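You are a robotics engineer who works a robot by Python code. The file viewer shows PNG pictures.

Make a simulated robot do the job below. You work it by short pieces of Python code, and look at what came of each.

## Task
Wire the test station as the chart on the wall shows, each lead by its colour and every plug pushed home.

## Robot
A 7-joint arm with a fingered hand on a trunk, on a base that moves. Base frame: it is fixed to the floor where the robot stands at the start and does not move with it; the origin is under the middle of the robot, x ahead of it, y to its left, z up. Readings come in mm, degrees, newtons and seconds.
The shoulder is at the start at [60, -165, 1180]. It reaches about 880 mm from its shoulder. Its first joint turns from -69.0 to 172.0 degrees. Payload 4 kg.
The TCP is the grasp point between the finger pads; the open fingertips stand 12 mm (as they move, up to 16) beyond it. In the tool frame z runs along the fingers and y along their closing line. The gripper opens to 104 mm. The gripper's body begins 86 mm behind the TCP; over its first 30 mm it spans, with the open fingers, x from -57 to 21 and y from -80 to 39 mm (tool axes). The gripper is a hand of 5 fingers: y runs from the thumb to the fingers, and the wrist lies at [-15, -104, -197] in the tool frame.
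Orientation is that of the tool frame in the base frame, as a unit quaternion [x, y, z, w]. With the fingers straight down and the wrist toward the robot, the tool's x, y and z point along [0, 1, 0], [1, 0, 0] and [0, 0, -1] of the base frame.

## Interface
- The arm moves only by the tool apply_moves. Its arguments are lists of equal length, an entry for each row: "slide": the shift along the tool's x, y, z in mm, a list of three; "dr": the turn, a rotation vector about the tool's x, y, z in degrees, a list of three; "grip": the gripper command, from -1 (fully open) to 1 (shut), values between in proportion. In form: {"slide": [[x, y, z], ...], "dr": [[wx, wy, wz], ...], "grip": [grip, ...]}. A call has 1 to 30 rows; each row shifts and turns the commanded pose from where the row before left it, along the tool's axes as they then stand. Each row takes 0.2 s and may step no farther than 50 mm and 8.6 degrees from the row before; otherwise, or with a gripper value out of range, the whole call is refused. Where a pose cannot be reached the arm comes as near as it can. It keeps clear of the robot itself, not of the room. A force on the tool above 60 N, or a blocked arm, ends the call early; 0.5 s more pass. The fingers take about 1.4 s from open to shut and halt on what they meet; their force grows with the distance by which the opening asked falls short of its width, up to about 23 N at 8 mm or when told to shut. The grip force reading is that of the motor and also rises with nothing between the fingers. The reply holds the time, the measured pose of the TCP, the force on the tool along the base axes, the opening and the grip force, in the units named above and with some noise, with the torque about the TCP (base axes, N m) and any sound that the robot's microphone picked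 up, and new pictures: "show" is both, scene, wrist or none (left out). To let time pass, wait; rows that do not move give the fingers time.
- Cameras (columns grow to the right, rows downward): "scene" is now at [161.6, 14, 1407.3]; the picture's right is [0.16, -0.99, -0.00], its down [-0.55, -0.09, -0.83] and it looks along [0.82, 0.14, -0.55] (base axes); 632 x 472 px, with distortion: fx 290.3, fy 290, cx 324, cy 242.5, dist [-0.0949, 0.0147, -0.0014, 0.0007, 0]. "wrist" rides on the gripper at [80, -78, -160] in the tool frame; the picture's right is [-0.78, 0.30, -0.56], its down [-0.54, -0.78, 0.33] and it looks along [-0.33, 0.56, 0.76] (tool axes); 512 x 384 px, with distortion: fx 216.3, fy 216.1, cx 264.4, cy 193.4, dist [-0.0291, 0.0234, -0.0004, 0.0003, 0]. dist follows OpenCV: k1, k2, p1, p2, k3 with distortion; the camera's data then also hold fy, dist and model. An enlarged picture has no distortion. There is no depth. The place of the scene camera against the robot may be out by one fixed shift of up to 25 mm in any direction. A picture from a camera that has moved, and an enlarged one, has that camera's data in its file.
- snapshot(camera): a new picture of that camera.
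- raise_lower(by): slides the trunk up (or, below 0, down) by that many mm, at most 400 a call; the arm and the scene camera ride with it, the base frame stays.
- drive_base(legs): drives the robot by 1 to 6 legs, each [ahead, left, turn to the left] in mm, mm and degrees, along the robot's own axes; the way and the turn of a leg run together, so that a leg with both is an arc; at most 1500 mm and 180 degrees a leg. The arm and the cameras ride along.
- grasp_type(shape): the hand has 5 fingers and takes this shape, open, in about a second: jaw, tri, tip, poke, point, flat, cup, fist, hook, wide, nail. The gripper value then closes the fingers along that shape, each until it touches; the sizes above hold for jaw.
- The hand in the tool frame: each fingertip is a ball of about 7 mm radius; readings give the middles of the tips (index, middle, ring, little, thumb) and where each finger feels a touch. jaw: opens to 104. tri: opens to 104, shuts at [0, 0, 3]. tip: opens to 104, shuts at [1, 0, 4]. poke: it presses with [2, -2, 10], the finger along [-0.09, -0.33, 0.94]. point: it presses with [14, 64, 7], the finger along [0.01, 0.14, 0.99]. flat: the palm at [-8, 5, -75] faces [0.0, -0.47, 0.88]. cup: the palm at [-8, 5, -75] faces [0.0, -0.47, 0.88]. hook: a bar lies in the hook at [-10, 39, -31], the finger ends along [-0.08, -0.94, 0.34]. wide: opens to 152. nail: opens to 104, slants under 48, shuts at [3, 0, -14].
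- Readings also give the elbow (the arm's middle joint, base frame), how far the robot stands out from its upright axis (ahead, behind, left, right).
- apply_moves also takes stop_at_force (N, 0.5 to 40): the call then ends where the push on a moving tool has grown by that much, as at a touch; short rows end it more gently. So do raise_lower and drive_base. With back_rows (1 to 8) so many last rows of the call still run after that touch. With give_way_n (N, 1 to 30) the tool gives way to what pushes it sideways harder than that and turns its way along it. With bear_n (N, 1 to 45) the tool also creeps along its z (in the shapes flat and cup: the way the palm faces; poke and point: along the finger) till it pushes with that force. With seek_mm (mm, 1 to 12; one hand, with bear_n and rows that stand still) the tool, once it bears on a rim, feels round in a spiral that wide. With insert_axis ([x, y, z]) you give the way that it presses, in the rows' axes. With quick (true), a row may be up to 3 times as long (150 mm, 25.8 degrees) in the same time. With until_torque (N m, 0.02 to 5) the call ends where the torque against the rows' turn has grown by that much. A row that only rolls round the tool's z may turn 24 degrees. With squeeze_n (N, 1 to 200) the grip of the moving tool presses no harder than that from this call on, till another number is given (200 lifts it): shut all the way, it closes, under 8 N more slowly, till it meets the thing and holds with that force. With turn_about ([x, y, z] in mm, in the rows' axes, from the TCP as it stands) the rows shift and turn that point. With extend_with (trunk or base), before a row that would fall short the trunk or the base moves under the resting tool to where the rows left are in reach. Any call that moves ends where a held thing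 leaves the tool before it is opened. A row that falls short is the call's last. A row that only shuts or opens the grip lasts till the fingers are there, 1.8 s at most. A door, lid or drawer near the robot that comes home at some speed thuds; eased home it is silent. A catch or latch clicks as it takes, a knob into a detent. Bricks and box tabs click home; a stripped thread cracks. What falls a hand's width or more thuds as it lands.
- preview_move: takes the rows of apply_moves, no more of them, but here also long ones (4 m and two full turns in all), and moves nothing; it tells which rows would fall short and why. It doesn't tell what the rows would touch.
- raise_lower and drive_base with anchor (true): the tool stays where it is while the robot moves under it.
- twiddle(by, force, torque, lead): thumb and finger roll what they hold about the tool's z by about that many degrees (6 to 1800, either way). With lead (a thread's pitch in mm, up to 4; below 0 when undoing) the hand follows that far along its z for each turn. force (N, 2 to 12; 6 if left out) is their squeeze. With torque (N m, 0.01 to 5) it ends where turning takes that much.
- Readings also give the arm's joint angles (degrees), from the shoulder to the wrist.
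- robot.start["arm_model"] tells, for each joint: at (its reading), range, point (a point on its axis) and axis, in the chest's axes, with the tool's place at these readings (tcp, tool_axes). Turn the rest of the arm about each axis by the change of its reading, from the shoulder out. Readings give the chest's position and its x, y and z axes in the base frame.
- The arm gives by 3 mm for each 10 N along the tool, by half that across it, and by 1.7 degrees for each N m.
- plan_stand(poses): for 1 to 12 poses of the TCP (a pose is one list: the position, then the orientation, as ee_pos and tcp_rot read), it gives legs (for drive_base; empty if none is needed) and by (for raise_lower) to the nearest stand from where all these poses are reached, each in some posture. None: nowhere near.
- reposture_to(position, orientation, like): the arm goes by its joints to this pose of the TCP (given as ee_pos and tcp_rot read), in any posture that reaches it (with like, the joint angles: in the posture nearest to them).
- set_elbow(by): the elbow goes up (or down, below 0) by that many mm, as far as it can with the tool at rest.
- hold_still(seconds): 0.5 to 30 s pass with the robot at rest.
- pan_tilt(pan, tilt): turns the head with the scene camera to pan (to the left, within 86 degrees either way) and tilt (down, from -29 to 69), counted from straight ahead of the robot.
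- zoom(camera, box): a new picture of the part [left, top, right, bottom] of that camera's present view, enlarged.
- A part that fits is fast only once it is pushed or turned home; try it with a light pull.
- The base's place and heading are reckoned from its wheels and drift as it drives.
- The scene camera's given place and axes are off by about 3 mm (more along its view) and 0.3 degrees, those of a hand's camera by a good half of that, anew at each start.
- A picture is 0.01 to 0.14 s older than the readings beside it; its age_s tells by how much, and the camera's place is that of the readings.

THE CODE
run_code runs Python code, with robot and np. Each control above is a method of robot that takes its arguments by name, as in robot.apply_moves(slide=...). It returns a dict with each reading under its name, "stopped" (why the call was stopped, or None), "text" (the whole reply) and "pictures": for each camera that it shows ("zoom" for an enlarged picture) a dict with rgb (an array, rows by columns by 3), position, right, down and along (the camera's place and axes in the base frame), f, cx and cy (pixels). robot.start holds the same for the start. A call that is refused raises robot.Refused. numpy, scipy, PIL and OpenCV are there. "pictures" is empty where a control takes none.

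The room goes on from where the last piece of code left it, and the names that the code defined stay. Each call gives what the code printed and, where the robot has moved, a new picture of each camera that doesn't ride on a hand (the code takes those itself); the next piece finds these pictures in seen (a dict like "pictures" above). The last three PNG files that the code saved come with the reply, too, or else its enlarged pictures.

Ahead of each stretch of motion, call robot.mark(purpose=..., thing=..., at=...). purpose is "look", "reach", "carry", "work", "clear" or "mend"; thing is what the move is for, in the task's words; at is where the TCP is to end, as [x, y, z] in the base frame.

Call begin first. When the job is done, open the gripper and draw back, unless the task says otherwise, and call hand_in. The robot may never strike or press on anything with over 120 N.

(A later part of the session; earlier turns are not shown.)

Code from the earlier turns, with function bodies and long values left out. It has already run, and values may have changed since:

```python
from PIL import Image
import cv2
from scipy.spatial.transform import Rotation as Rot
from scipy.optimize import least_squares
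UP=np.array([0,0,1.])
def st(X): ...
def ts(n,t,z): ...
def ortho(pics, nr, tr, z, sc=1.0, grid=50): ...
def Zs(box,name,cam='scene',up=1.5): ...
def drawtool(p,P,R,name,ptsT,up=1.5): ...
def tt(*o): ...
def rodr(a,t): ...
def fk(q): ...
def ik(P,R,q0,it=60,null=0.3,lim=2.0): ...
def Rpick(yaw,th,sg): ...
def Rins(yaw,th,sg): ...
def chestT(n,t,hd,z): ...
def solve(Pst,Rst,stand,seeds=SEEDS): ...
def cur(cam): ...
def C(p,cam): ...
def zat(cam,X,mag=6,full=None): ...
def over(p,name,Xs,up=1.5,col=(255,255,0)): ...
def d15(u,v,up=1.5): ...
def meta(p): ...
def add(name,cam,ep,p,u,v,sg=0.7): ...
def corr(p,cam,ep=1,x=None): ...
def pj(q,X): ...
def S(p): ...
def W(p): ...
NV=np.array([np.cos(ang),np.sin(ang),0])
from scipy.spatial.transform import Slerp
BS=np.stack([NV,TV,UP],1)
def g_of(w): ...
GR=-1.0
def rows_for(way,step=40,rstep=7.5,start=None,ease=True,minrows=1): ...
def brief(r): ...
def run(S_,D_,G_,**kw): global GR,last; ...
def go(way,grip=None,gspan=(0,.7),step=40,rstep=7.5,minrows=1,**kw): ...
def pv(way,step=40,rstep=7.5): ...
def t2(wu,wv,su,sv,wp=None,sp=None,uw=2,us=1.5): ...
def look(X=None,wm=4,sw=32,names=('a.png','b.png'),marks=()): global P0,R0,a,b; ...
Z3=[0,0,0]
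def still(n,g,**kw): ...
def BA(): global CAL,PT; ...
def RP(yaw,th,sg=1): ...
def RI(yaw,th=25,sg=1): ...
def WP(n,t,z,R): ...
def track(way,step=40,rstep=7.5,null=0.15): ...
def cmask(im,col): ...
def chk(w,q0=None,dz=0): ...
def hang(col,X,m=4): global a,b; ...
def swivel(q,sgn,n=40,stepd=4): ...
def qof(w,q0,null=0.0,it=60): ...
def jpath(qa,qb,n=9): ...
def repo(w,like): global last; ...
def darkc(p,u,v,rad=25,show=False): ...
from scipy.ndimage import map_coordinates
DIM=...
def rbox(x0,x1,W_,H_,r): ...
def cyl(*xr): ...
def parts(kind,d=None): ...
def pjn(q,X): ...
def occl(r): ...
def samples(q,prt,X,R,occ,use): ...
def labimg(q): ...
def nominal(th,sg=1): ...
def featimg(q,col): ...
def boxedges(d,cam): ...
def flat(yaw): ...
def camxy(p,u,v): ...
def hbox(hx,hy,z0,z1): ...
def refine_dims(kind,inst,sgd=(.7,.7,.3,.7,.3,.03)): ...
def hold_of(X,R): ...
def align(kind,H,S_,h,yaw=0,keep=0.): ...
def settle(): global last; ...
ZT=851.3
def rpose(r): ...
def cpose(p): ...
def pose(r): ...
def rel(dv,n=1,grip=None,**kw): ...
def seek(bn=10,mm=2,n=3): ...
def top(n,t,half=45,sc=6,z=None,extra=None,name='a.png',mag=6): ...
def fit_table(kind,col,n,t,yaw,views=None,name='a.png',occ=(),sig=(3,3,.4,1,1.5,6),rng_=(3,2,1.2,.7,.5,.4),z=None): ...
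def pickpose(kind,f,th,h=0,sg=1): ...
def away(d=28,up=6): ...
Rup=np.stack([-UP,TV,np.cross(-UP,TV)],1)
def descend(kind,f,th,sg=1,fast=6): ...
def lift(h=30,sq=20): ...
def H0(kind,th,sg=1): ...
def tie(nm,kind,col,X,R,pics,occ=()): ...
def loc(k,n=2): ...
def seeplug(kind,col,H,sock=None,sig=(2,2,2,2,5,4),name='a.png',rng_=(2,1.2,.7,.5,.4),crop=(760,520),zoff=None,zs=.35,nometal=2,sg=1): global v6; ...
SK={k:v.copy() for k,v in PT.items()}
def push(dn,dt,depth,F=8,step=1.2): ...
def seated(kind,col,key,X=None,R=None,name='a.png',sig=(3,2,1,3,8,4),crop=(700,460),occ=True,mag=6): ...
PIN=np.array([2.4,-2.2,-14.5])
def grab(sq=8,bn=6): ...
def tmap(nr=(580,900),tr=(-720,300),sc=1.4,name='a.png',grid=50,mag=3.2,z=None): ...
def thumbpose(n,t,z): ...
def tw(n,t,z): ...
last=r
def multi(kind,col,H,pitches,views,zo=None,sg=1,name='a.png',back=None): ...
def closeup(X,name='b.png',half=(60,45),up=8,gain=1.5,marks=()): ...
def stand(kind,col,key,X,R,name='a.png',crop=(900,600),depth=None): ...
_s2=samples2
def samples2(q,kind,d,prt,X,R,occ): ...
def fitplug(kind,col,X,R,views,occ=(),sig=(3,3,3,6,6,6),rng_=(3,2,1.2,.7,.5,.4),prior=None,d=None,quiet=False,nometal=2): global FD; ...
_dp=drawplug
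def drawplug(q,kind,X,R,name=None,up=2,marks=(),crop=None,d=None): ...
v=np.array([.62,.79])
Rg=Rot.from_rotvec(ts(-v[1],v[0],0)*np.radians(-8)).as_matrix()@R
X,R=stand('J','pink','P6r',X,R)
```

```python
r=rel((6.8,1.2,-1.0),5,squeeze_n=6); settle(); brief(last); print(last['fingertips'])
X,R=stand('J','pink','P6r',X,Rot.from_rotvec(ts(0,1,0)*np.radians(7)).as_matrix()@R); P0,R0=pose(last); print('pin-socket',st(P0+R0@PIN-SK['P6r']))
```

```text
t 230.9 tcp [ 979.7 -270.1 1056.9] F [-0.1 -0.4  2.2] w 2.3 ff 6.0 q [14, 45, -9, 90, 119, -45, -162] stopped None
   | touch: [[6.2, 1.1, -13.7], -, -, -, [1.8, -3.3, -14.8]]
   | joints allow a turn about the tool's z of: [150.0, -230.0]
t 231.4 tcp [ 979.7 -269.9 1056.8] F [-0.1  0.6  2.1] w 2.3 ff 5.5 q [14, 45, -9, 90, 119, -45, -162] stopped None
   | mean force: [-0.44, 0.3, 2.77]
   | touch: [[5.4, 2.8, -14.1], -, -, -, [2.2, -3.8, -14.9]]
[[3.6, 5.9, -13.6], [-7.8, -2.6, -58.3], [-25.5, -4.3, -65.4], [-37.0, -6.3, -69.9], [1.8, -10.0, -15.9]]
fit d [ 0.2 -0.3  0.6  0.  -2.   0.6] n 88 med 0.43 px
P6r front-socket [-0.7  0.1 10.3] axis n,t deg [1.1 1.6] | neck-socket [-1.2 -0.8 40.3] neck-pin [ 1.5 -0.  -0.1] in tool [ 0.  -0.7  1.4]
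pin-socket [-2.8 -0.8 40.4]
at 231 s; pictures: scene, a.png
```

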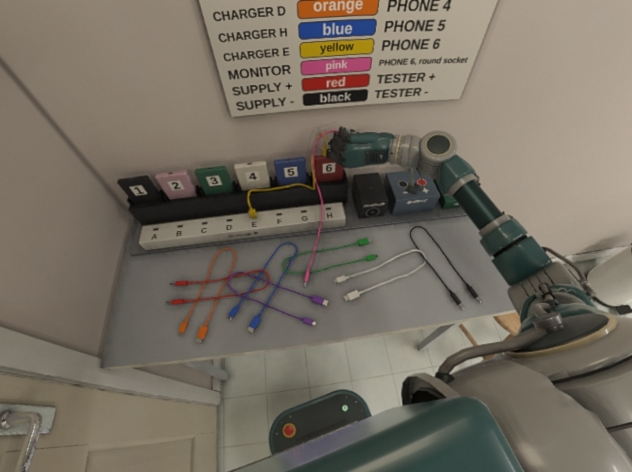

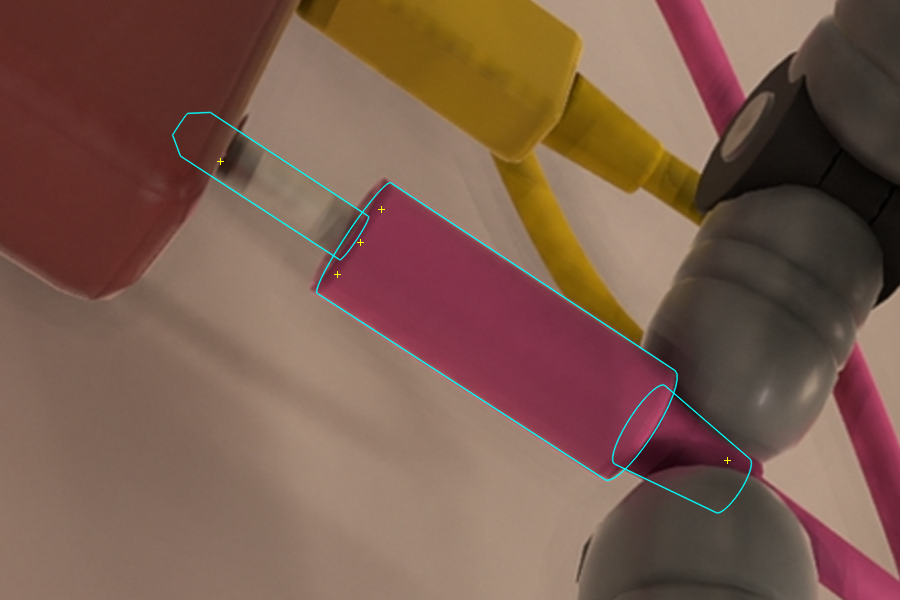

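```python
import inspect
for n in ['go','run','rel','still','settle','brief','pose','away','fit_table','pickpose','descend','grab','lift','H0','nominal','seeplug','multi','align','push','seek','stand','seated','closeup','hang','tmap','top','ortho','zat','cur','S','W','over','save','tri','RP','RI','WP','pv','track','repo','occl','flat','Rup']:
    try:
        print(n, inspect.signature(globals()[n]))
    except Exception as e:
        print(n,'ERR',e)
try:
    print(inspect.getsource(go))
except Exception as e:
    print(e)
print(last['text'])
print(DIM, GR, X, R)
print({k:np.round(st(v),1) for k,v in SK.items()})
```

```text
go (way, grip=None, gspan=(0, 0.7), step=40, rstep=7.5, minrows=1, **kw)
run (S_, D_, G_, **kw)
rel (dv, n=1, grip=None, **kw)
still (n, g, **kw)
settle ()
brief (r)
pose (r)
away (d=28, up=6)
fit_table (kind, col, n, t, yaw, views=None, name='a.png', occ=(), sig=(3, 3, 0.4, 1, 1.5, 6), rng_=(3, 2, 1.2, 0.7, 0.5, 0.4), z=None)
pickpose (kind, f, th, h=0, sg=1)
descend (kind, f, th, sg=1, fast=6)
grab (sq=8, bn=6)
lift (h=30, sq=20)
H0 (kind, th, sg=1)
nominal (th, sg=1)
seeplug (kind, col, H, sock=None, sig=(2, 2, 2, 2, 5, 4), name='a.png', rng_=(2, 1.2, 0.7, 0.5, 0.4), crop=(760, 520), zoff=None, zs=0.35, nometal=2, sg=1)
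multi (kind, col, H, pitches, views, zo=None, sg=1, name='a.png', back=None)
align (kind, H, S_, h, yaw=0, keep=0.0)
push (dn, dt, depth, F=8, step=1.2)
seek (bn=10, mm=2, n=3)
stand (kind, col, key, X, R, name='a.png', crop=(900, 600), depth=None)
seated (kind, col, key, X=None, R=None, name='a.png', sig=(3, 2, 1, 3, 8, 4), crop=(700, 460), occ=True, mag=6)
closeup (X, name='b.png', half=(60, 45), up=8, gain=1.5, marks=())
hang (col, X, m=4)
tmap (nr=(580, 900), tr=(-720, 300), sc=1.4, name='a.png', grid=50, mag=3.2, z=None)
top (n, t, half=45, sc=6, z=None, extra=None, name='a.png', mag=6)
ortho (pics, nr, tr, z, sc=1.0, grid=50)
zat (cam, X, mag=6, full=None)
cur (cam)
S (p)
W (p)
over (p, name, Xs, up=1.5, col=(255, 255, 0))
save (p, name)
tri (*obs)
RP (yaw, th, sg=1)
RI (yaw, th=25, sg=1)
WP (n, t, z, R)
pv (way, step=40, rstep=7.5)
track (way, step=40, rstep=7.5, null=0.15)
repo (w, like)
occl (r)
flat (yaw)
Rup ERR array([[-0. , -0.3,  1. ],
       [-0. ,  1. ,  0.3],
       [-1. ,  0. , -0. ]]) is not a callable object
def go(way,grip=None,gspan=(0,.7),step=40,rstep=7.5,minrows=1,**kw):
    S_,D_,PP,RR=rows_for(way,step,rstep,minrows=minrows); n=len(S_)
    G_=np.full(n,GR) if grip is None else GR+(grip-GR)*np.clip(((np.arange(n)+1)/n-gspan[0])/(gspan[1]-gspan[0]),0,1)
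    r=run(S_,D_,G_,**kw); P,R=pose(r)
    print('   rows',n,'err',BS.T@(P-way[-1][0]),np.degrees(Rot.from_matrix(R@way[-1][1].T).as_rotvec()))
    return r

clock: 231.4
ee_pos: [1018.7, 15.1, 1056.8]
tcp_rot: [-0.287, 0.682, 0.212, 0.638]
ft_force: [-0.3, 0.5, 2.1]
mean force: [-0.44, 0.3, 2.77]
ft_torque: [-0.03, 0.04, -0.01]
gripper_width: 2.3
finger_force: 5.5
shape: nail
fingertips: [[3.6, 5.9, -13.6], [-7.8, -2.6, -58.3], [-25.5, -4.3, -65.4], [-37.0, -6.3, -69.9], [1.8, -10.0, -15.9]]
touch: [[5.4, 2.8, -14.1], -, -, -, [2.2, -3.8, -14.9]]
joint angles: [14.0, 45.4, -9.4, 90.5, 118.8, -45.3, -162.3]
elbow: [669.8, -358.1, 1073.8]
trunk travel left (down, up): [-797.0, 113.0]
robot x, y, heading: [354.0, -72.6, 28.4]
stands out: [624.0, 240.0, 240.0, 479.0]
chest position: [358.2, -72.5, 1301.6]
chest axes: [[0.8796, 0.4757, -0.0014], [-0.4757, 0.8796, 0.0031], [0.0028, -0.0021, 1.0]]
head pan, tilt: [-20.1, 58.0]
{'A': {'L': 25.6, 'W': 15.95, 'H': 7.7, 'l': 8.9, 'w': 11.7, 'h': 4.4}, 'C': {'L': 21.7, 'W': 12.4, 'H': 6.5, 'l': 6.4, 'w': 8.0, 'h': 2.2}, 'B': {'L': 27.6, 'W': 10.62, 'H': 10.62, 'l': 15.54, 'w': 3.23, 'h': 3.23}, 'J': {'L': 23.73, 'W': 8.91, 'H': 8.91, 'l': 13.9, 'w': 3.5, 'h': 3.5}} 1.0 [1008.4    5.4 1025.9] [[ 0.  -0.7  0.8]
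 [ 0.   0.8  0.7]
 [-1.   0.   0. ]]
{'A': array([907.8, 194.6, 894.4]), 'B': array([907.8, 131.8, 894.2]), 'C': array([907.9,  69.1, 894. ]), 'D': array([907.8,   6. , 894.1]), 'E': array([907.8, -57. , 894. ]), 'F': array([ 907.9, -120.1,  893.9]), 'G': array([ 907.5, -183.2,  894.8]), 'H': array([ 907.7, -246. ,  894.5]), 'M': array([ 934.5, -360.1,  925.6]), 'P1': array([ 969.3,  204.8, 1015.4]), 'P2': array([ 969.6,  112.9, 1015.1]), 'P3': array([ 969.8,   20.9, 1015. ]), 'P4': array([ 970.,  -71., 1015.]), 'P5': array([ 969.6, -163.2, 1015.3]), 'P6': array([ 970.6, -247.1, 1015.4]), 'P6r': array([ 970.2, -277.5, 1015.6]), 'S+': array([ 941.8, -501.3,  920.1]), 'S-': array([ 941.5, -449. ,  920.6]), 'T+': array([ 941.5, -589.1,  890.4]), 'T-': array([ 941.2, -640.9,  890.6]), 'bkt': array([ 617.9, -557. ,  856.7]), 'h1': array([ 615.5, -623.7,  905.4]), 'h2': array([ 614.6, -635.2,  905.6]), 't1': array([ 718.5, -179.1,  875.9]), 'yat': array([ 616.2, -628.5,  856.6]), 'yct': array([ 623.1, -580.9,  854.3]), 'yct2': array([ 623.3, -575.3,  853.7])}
at 231 s; pictures: none, as the robot has not moved
```

```python
X,R=stand('J','pink','P6r',X,R)
```

```text
fit d [-0.  -0.  -0.   0.  -0.2  0.1] n 88 med 0.38 px
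P6r front-socket [-0.7  0.  10.3] axis n,t deg [1.2 1.8] | neck-socket [-1.3 -0.9 40.3] neck-pin [ 1.4 -0.1 -0.1] in tool [ 0.  -0.7  1.3]
at 231 s; pictures: a.png
```

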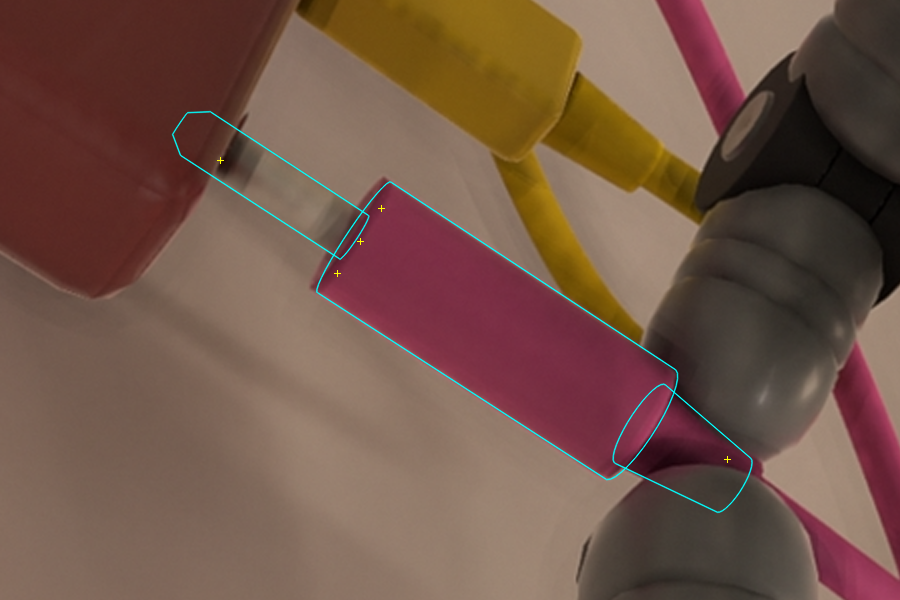

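```python
P,_R=pose(last)
robot.mark(purpose='work',thing='pink plug into Phone 6 round socket',at=(P-UP*10).tolist())
Rr=rpose(last)[1]
L=[(0.7,0.4,-0.6),(0.6,0.3,-1.0)]+[(0,0,-1.3)]*13
rows=[Rr.T@(BS@np.array(d)) for d in L]
r=run(rows,[Z3]*len(rows),[1]*len(rows),stop_at_force=13,squeeze_n=10)
P,Rh=pose(last); print(st(P+Rh@PIN-SK['P6r']))
X,R=stand('J','pink','P6r',X-UP*min(9.5,40.4-st(P+Rh@PIN-SK['P6r'])[2]),R)
```

```text
t 234.6 tcp [ 982.4 -268.3 1044.8] F [-1.5  1.3 13.1] w 1.3 ff 9.9 q [14, 44, -9, 88, 119, -46, -165] stopped None
   | touch: [[6.1, 3.5, -13.3], -, -, -, [0.9, -3.1, -14.9]]
   | joints allow a turn about the tool's z of: [150.0, -230.0]
   | heard: snap
[-0.1  0.9 28.3]
fit d [ 0.9 -0.7  0.8  0.   4.9 -3. ] n 78 med 0.68 px
P6r front-socket [ 0.4 -0.3 -0.1] axis n,t deg [-2. -3.] | neck-socket [ 1.4  1.3 29.9] neck-pin [1.5 0.4 1.6] in tool [-1.7 -0.4  1.4]
at 235 s; pictures: scene, a.png
```

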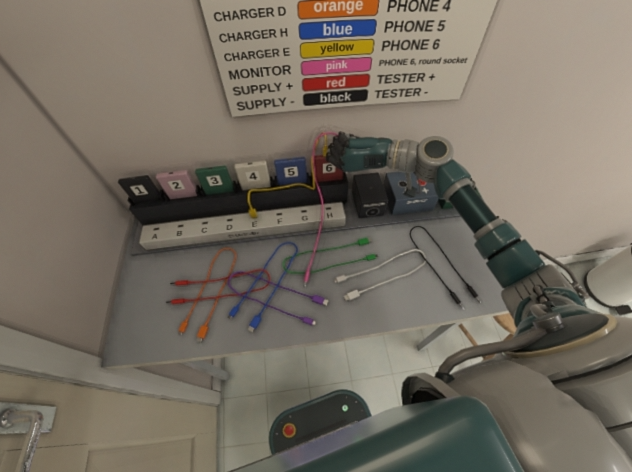

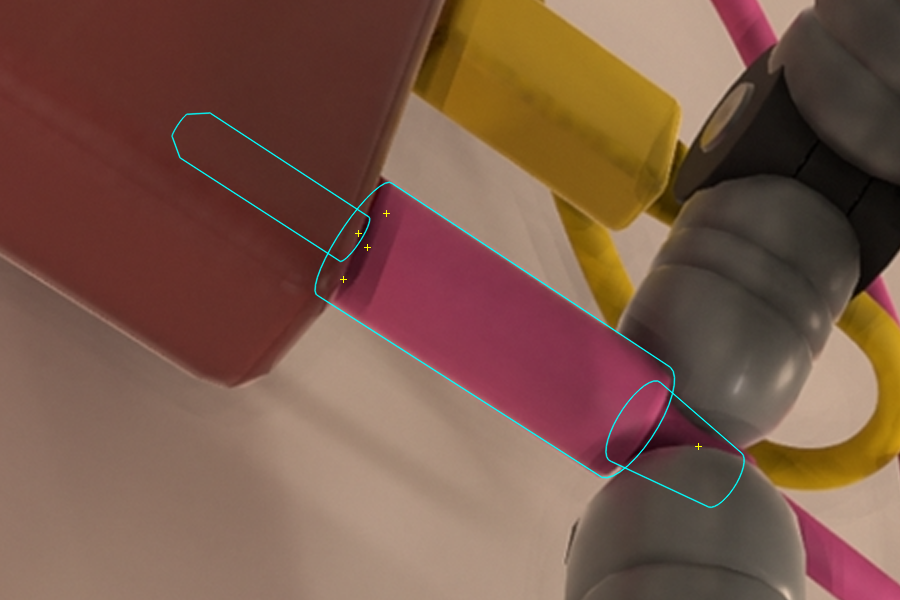

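```python
P,_R=pose(last)
robot.mark(purpose='work',thing='light pull on pink plug in Phone 6',at=(P+UP*3).tolist())
r=rel((0,0,10),4)
P,Rh=pose(last); print(st(P+Rh@PIN-SK['P6r']))
X,R=stand('J','pink','P6r',X,R)
```

```text
t 236.4 tcp [ 981.2 -269.7 1046.4] F [-0.9  0.9  0.3] w 1.2 ff 10.1 q [14, 45, -10, 90, 120, -45, -164] stopped None
   | touch: [[4.8, 1.8, -12.4], -, -, -, [2.6, -2.6, -15.1]]
   | joints allow a turn about the tool's z of: [150.0, -230.0]
[-1.3 -0.5 30. ]
fit d [ 1.1  0.4 -0.2  0.  -0.2  0.7] n 83 med 0.48 px
P6r front-socket [-0.  -0.  -1.2] axis n,t deg [-2.1 -2.2] | neck-socket [ 1.1  1.1 28.8] neck-pin [ 2.4  1.7 -1.1] in tool [0.8 0.6 3. ]
at 236 s; pictures: scene, a.png
```

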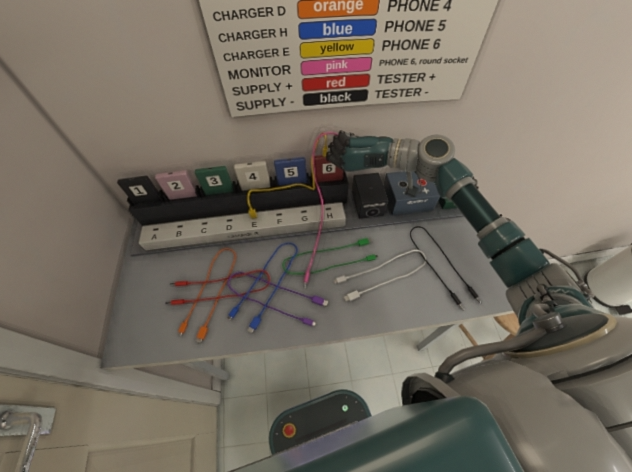

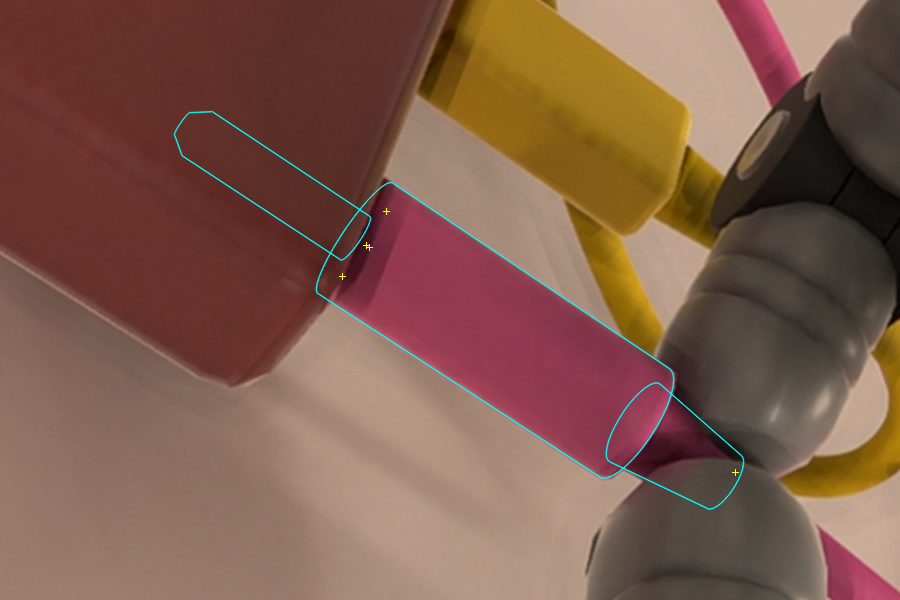

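```python
r=rel((0,0,5),3,stop_at_force=4)
P,Rh=pose(last); print(st(P+Rh@PIN-SK['P6r']))
X,R=stand('J','pink','P6r',X,R)
tmap(nr=(620,900),tr=(-400,0),sc=2.6,name='b.png')
```

```text
t 237.4 tcp [ 982.7 -270.1 1053.7] F [-0.8  0.4 -1.6] w 1.2 ff 10.1 q [14, 45, -10, 90, 119, -45, -163] stopped None
   | touch: [[4.9, 1.9, -13.3], -, -, -, [5.0, -2.3, -14.0]]
   | joints allow a turn about the tool's z of: [150.0, -230.0]
[ 0.2 -0.9 37.2]
fit d [-4.1 -1.   0.6 -0.   0.9  0.2] n 95 med 0.38 px
P6r front-socket [ 1.1 -0.5  3. ] axis n,t deg [-3.  -2.5] | neck-socket [ 2.7  0.8 32.9] neck-pin [ 2.5  1.7 -4.3] in tool [3.9 0.8 3.3]
at 237 s; pictures: scene, a.png, b.png
```

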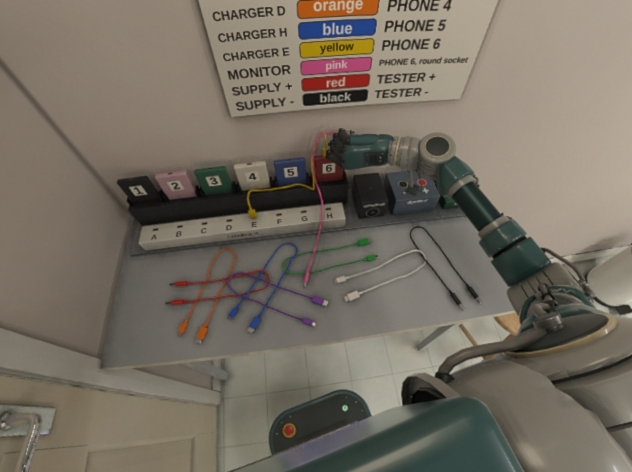

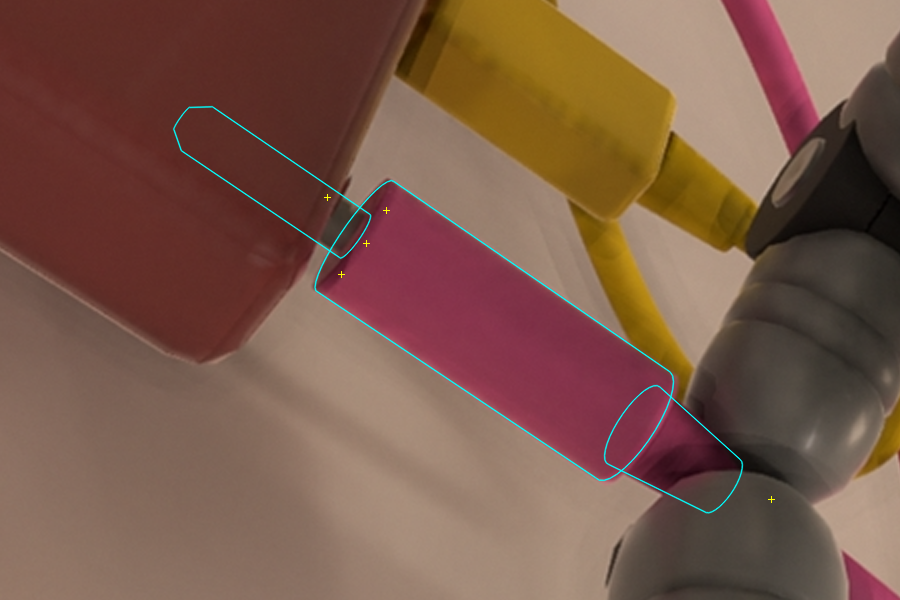

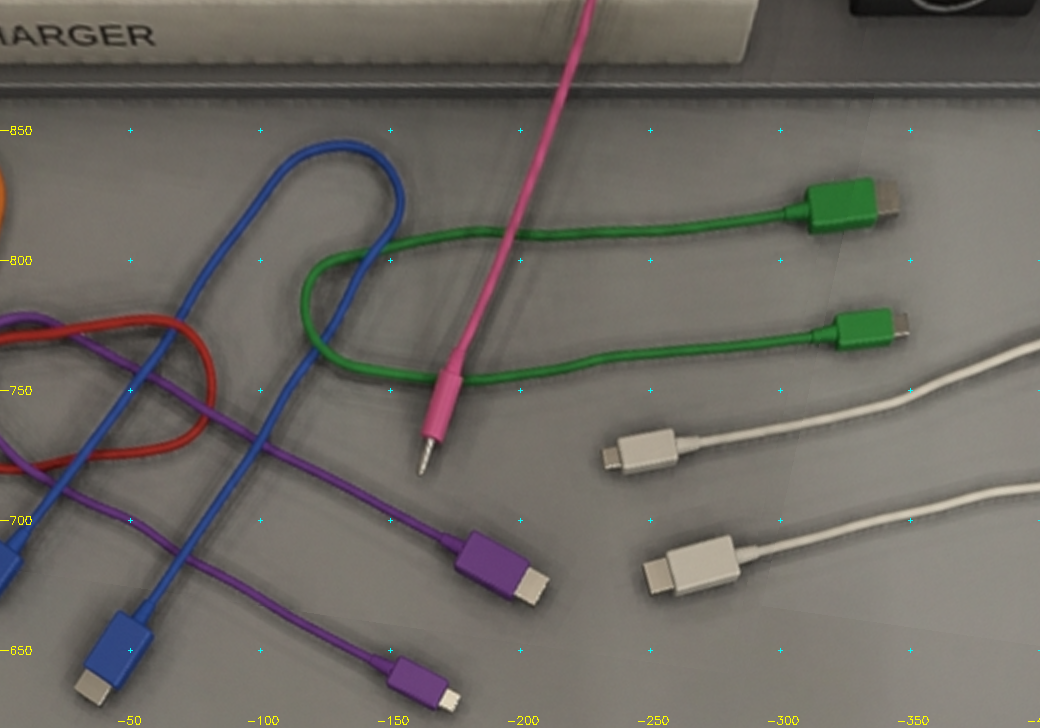

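```python
P,_R=pose(last)
robot.mark(purpose='work',thing='press pink plug home in Phone 6 again',at=(P-UP*9).tolist())
Rr=rpose(last)[1]
L=[(0.5,0.4,-1.2),(0.3,0.3,-1.4)]+[(0,0,-1.5)]*13
rows=[Rr.T@(BS@np.array(d)) for d in L]
r=run(rows,[Z3]*len(rows),[1]*len(rows),stop_at_force=17,squeeze_n=10)
P,Rh=pose(last); print(st(P+Rh@PIN-SK['P6r']))
X,R=stand('J','pink','P6r',X-UP*3.5,R)
```

```text
t 241.1 tcp [ 984.  -268.9 1045.3] F [-2.5 -0.2  3.3] w 2.1 ff 9.8 q [14, 44, -9, 89, 119, -46, -164] stopped stopped in row 15: the force on the tool changed by as much as was asked; the commanded pose now lies on the row's line, as far along as the tool got
   | touch: [[6.2, 3.4, -13.8], -, -, -, [2.4, -2.6, -13.8]]
   | joints allow a turn about the tool's z of: [150.0, -230.0]
   | stopped in row 15: the force on the tool changed by as much as was asked; the commanded pose now lies on the row's line, as far along as the tool got
[ 1.5  0.3 28.9]
fit d [-0.7 -0.3 -0.1 -0.   8.2 -3.7] n 78 med 0.58 px
P6r front-socket [ 1.2 -0.8  0.1] axis n,t deg [-8.9 -9.2] | neck-socket [ 5.8  4.  29.4] neck-pin [4.3 3.7 0.6] in tool [-1.2  1.5  5.4]
at 241 s; pictures: scene, a.png
```

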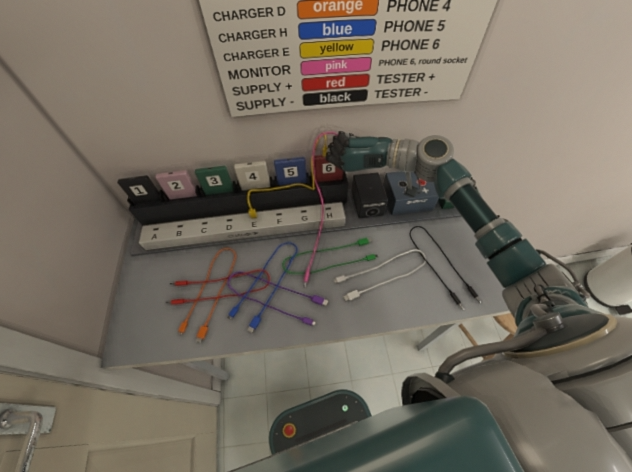

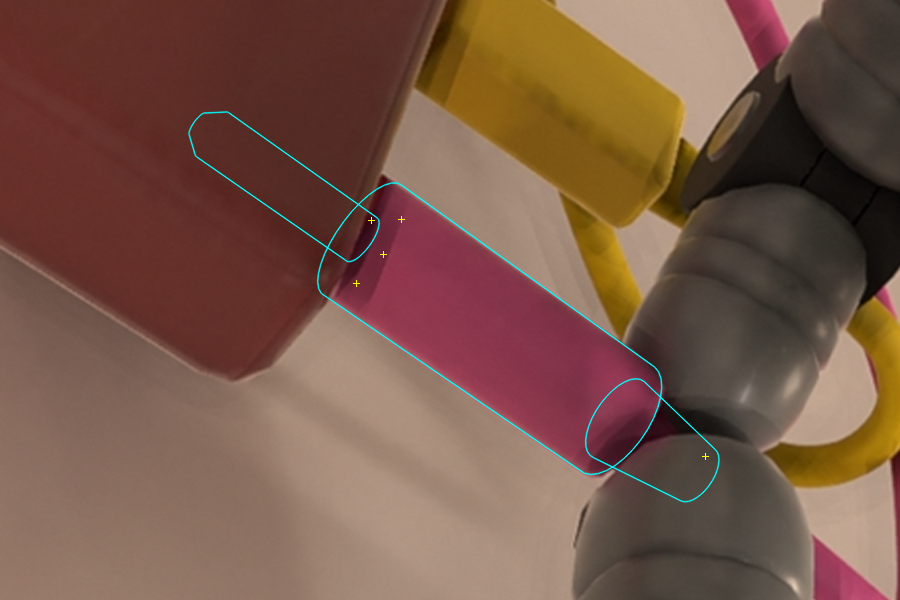

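```python
P,_R=pose(last)
robot.mark(purpose='work',thing='light pull on pink plug in Phone 6',at=(P+UP*4).tolist())
ims=[]
def gapview(key,up=7,half=(55,40)):
    q=W(zat('wrist',SK[key]+UP*2,6)); u,v=np.round(pj(q,SK[key]+UP*2)).astype(int); im=over(q,None,[],up)
    im=im[max(v-half[1],0)*up:(v+half[1])*up,max(u-half[0],0)*up:(u+half[0])*up]
    return cv2.resize(np.clip(im*1.7,0,255).astype(np.uint8),(440,320),interpolation=cv2.INTER_AREA)
ims.append(gapview('P6r'))
r=rel((0,0,4.5),3)
P,Rh=pose(last); print(st(P+Rh@PIN-SK['P6r'])); ims.append(gapview('P6r'))
r=rel((0,0,1.5),2)
P,Rh=pose(last); print(st(P+Rh@PIN-SK['P6r'])); ims.append(gapview('P6r'))
Image.fromarray(np.hstack(ims)).save('a.png')
```

```text
t 242.3 tcp [ 982.1 -268.3 1047.2] F [-3.1  0.1  0.2] w 0.5 ff 8.6 q [14, 44, -9, 89, 118, -46, -164] stopped None
   | touch: [[4.8, 2.0, -13.2], -, -, -, [3.6, -3.7, -13.3]]
   | joints allow a turn about the tool's z of: [150.0, -230.0]
[-0.4  0.9 30.8]
t 243.2 tcp [ 980.5 -268.4 1046.8] F [-2.5 -0.5 -1.4] w 0.1 ff 4.4 q [14, 44, -9, 90, 118, -46, -164] stopped None
   | touch: [[4.6, 0.8, -11.3], -, -, -, [3.1, -4.5, -12.3]]
   | joints allow a turn about the tool's z of: [150.0, -230.0]
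[-2.   0.8 30.4]
at 243 s; pictures: scene, a.png
```

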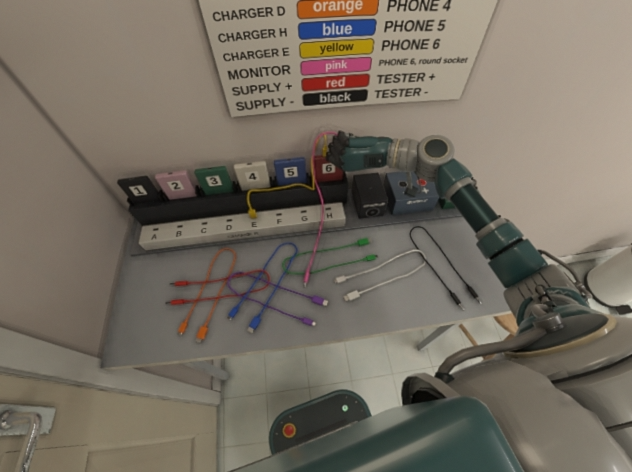

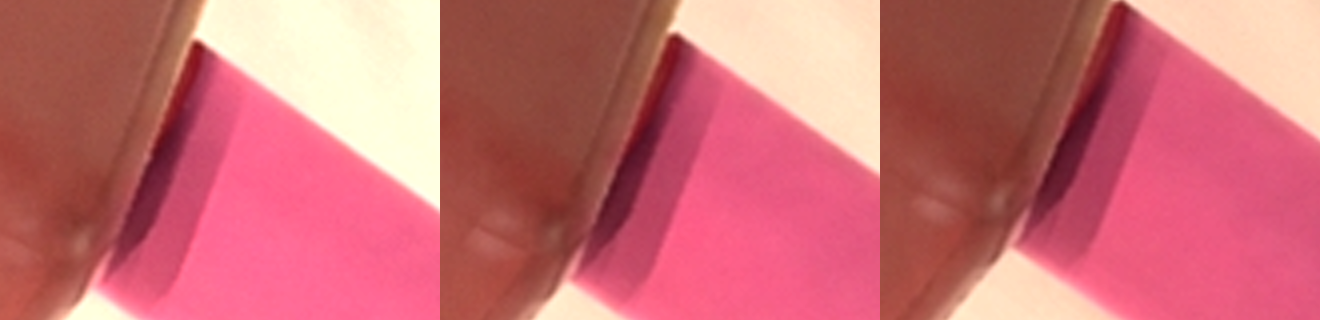

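```python
P,Rh=pose(last)
robot.mark(purpose='mend',thing='regrip neck of pink plug in Phone 6',at=(P+NV*2).tolist())
r=still(1,g_of(13))
P,Rh=pose(last); print(st(P+Rh@PIN-SK['P6r']))
X,R=stand('J','pink','P6r',SK['P6r'].copy(),Rup@np.eye(3) if False else R)
Image.fromarray(gapview('P6r')).save('b.png')
```

```text
t 244.9 tcp [ 983.4 -269.5 1047.7] F [-0.9  1.1 -0.9] w 13.6 ff 0.0 q [14, 44, -9, 89, 118, -46, -164] stopped None
   | mean force: [-0.48, -0.41, -0.71]
   | joints allow a turn about the tool's z of: [150.0, -230.0]
[ 0.9 -0.4 31.2]
fit d [ 0.3 -1.1  0.7  0.  -8.9  3.1] n 102 med 0.48 px
P6r front-socket [ 1.1 -0.8 -0.3] axis n,t deg [-2.2 -2.7] | neck-socket [ 2.2  0.6 29.6] neck-pin [ 1.4  1.  -1.6] in tool [1.4 0.4 1.8]
at 245 s; pictures: scene, a.png, b.png
```

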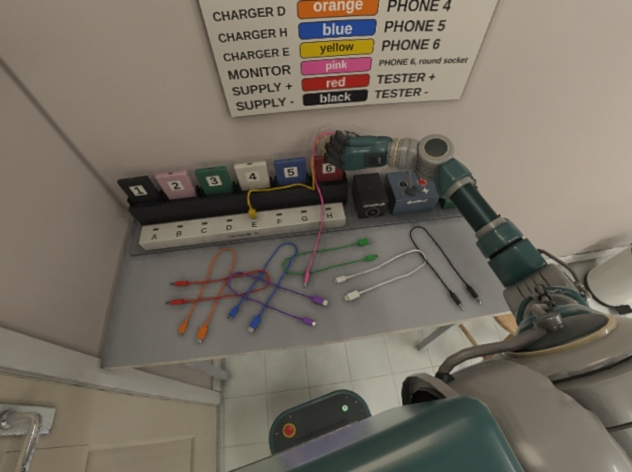

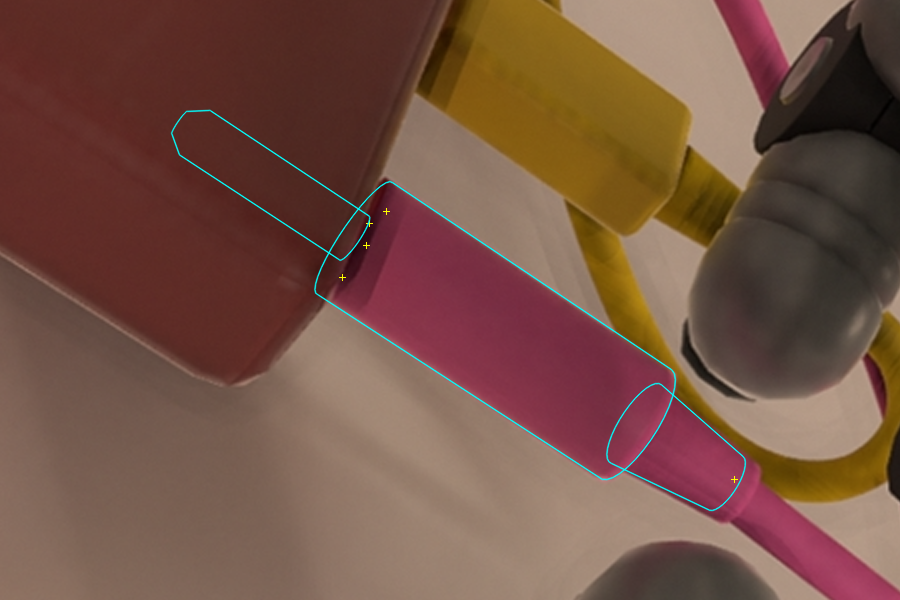

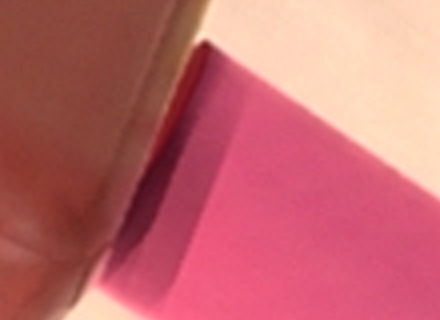

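```python
r=rel((0.9,0.5,-1.8),1)
r=still(1,1.0,squeeze_n=8)
P,Rh=pose(last); print(st(P+Rh@PIN-SK['P6r'])); ims=[gapview('P6r')]
robot.mark(purpose='work',thing='light pull on pink plug in Phone 6',at=(P+UP*3).tolist())
r=rel((0,0,3),3,stop_at_force=3)
P,Rh=pose(last); print(st(P+Rh@PIN-SK['P6r'])); ims.append(gapview('P6r'))
Image.fromarray(np.hstack(ims)).save('a.png')
```

```text
t 245.4 tcp [ 984.7 -267.4 1045.6] F [-0.5 -0.4  1. ] w 13.6 ff 0.0 q [14, 44, -9, 89, 118, -46, -164] stopped None
   | joints allow a turn about the tool's z of: [150.0, -230.0]
t 246.7 tcp [ 984.5 -267.2 1045.9] F [-0.4  0.5  0.6] w 1.0 ff 4.5 q [14, 44, -9, 89, 118, -46, -164] stopped None
   | mean force: [-0.34, 0.17, 0.32]
   | touch: [[7.2, 0.7, -13.6], -, -, -, [4.3, -4.6, -16.5]]
   | joints allow a turn about the tool's z of: [150.0, -230.0]
[ 2.   2.  29.5]
t 248.1 tcp [ 982.7 -269.9 1048. ] F [ 0.1  0.4 -2.3] w 0.7 ff 4.7 q [14, 44, -9, 89, 118, -46, -164] stopped stopped in row 3: the force on the tool changed by as much as was asked; the commanded pose now lies on the row's line, as far along as the tool got
   | touch: [[5.0, 1.3, -14.2], -, -, -, [2.8, -4.0, -15.4]]
   | joints allow a turn about the tool's z of: [150.0, -230.0]
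   | stopped in row 3: the force on the tool changed by as much as was asked; the commanded pose now lies on the row's line, as far along as the tool got
[ 0.2 -0.7 31.5]
at 248 s; pictures: scene, a.png
```

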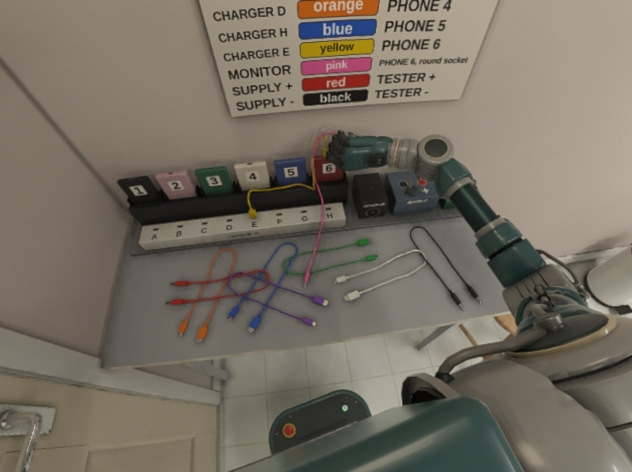

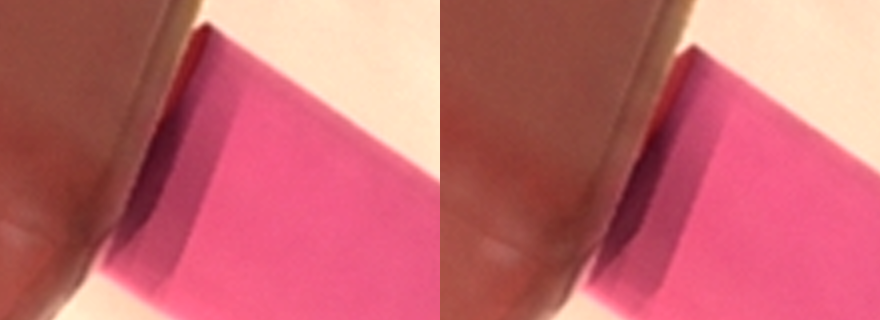

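```python
P,Rh=pose(last)
robot.mark(purpose='mend',thing='lift pink plug clear to press it home again',at=(P+UP*9).tolist())
r=rel((0.6,0.4,9.0),5,squeeze_n=10)
P,Rh=pose(last); print(st(P+Rh@PIN-SK['P6r']))
X,R=stand('J','pink','P6r',X+UP*7,R)
```

```text
t 249.4 tcp [ 984.  -268.6 1053.8] F [ 0.4  1.3 -7.7] w 0.0 ff 10.3 q [14, 44, -9, 90, 118, -46, -163] stopped None
   | touch: [[10.1, 1.1, -14.5], -, -, -, [7.0, -4.2, -15.2]]
   | joints allow a turn about the tool's z of: [150.0, -230.0]
[ 1.5  0.7 37.4]
fit d [ 0.8  1.2 -0.1 -0.   1.2  0.1] n 55 med 0.22 px
P6r front-socket [0.5 0.2 5.9] axis n,t deg [-3.3 -3.1] | neck-socket [ 2.3  1.8 35.8] neck-pin [ 0.7  1.1 -1.6] in tool [1.4 0.8 1.3]
at 250 s; pictures: scene, a.png
```

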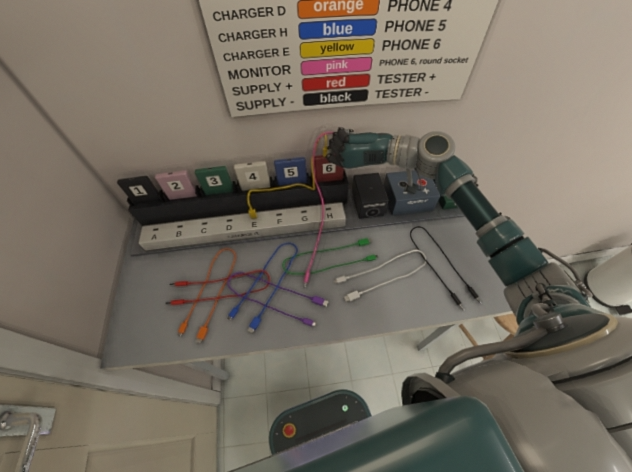

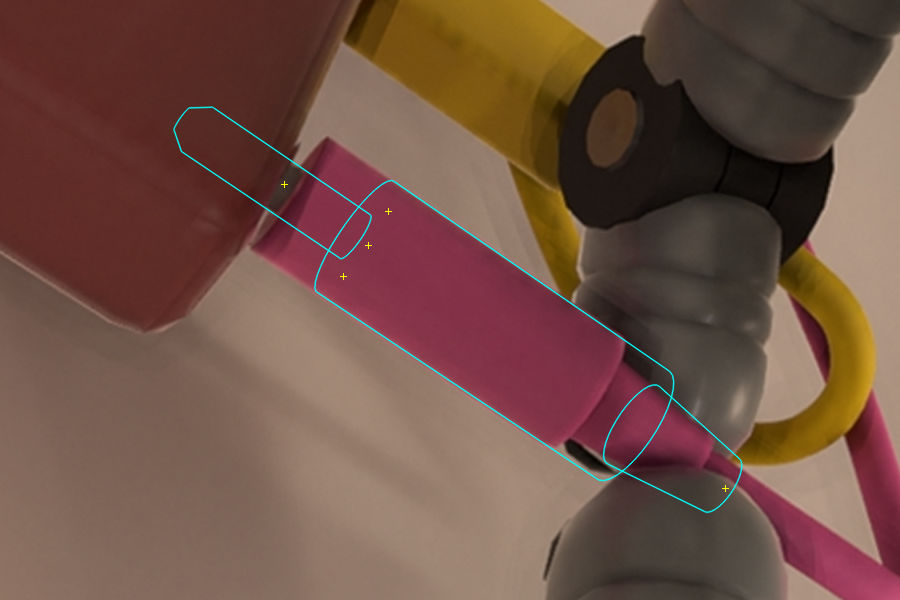

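```python
P,_R=pose(last)
robot.mark(purpose='work',thing='press pink plug home in Phone 6',at=(P-UP*9).tolist())
Rr=rpose(last)[1]
L=[(0,0,-3.0)]*2+[(0,0,-2.0)]*2+[(0,0,-1.5)]*7
rows=[Rr.T@(BS@np.array(d)) for d in L]
r=run(rows,[Z3]*len(rows),[1]*len(rows),stop_at_force=20,squeeze_n=10)
P,Rh=pose(last); print(st(P+Rh@PIN-SK['P6r']))
X,R=stand('J','pink','P6r',SK['P6r'].copy(),R)
Image.fromarray(gapview('P6r')).save('b.png')
```

```text
t 252.6 tcp [ 987.7 -268.6 1051.2] F [0.9 1.5 1.4] w 0.0 ff 9.9 q [15, 43, -9, 88, 118, -46, -163] stopped stopped in row 11: the force on the tool changed by as much as was asked; the commanded pose now lies on the row's line, as far along as the tool got
   | touch: [[10.7, 2.5, -16.2], -, -, -, [4.7, -2.6, -19.1]]
   | joints allow a turn about the tool's z of: [150.0, -230.0]
   | stopped in row 11: the force on the tool changed by as much as was asked; the commanded pose now lies on the row's line, as far along as the tool got
[ 5.2  0.6 34.7]
fit d [-0.9 -0.9  0.5 -0.  -1.6 -0.8] n 71 med 0.39 px
P6r front-socket [ 0.9 -0.5  0.9] axis n,t deg [-1.6 -3.1] | neck-socket [ 1.7  1.1 30.9] neck-pin [-3.5  0.5 -3.8] in tool [ 3.9  2.2 -2.6]
at 253 s; pictures: scene, a.png, b.png
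```

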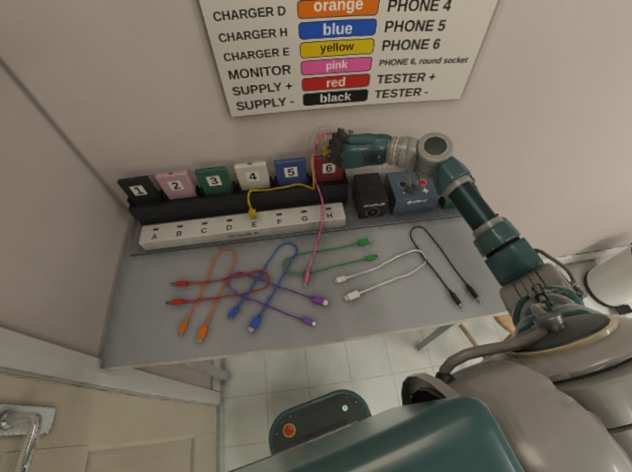

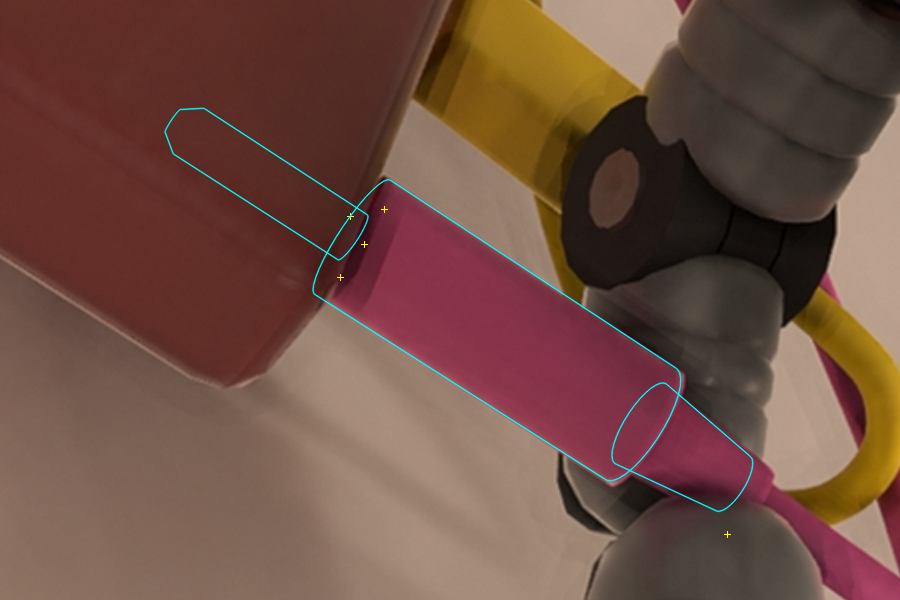

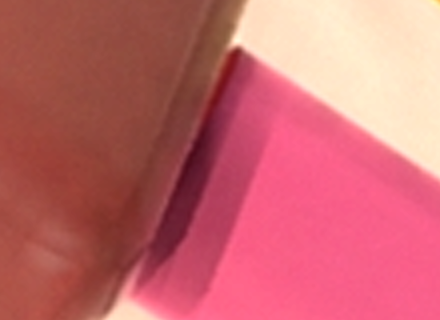

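```python
w=away(30,4)
robot.mark(purpose='clear',thing='pink plug in Phone 6',at=w[0].tolist())
r=still(1,g_of(22))
r=go([w],step=12)
X,R=seated('J','pink','P6r',SK['P6r'].copy(),R,sig=(2,2,2,.3,4,4),name='b.png')
f=fit_table('J','pink',731,-166,165,sig=(3,3,1.5,.3,6,6),z=ZT+4.6)
```

```text
t 253.9 tcp [ 983.7 -267.5 1049.6] F [ 0.1  0.3 -0.1] w 22.5 ff 0.0 q [14, 43, -9, 89, 118, -46, -163] stopped None
   | mean force: [0.29, 0.46, 0.23]
   | joints allow a turn about the tool's z of: [150.0, -230.0]
t 254.9 tcp [ 960.9 -281.9 1055. ] F [-0.5 -0.5 -0.6] w 22.5 ff 0.0 q [8, 46, -5, 94, 119, -46, -163] stopped None
   | joints allow a turn about the tool's z of: [160.0, -230.0]
   rows 3 err [ 0.4 -0.7 -0.3] [-0.2  0.1  0. ]
fit d [-1.1  0.9  1.4  0.  -4.4  2.5] n 114 med 0.39 px
P6r front-socket [0.9 1.5 1. ] axis n,t deg [1.4 1. ]
fit d [-1.6 -0.1  0.1 -0.  -1.  -2.7] n 127 med 0.33 px
pink J [ 732.6 -166.4  856. ] yaw 162.3 pitch 1.0 roll 0.0
at 255 s; pictures: scene, b.png, a.png
```

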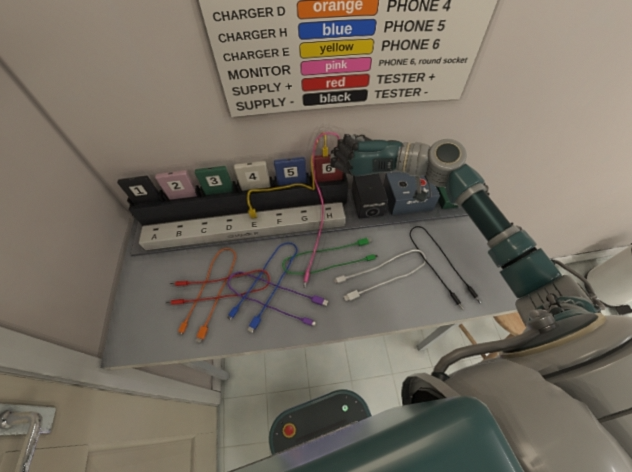

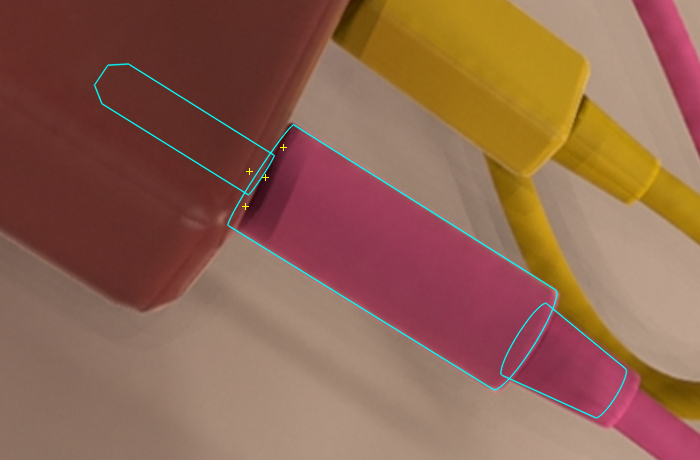

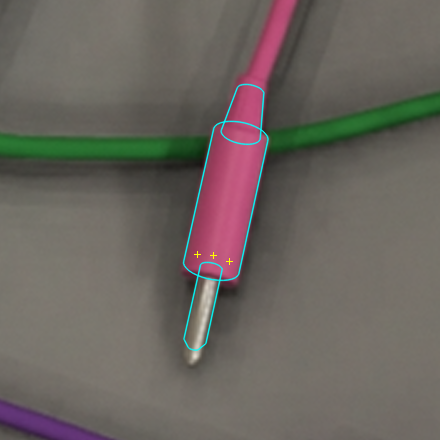

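```python
f=(731.5,-166.2,162.5)
w3=pickpose('J',f,2,42)
Rn=pose(last)[1]; sl=Slerp([0,1],Rot.from_matrix([Rn,w3[1]]))
way=[WP(860,-280,1030,sl(.35).as_matrix()),WP(765,-200,965,sl(.85).as_matrix()),w3]
track(way); pv(way)
```

```text
0 [ 961. -282. 1055.] [   8.   39.    2.   93.  110.  -53. -159.] e0 0 wr [ 828. -457. 1096.] el [ 517. -513. 1045.]
3 [ 905. -282. 1037.] [  -2.   41.    6.  109.   92.  -50. -123.] e0 0 wr [ 770. -437. 1126.] el [ 474. -533. 1048.]
6 [ 845. -263. 1011.] [ -5.  47.   1. 121.  73. -51. -80.] e0 0 wr [ 732. -396. 1150.] el [ 468. -559. 1070.]
9 [ 794. -221.  977.] [  3.  45. -11. 125.  61. -64. -47.] e0 0 wr [ 722. -337. 1154.] el [ 494. -541. 1060.]
12 [ 752. -176.  905.] [  8.  39. -23. 117.  56. -70. -28.] e0 0 wr [ 733. -283. 1101.] el [ 511. -506. 1037.]
13 [ 746. -169.  886.] [  8.  38. -26. 114.  56. -69. -26.] e0 0 wr [ 736. -275. 1083.] el [ 513. -500. 1034.]
13 rows: every row is in reach
fingertips at the last pose, as now bent (base frame): [[763.0, 65.0, 900.0], [775.0, 43.0, 932.0], [791.0, 40.0, 940.0], [803.0, 39.0, 946.0], [763.0, 28.0, 901.0]]
at 255 s; pictures: scene
```

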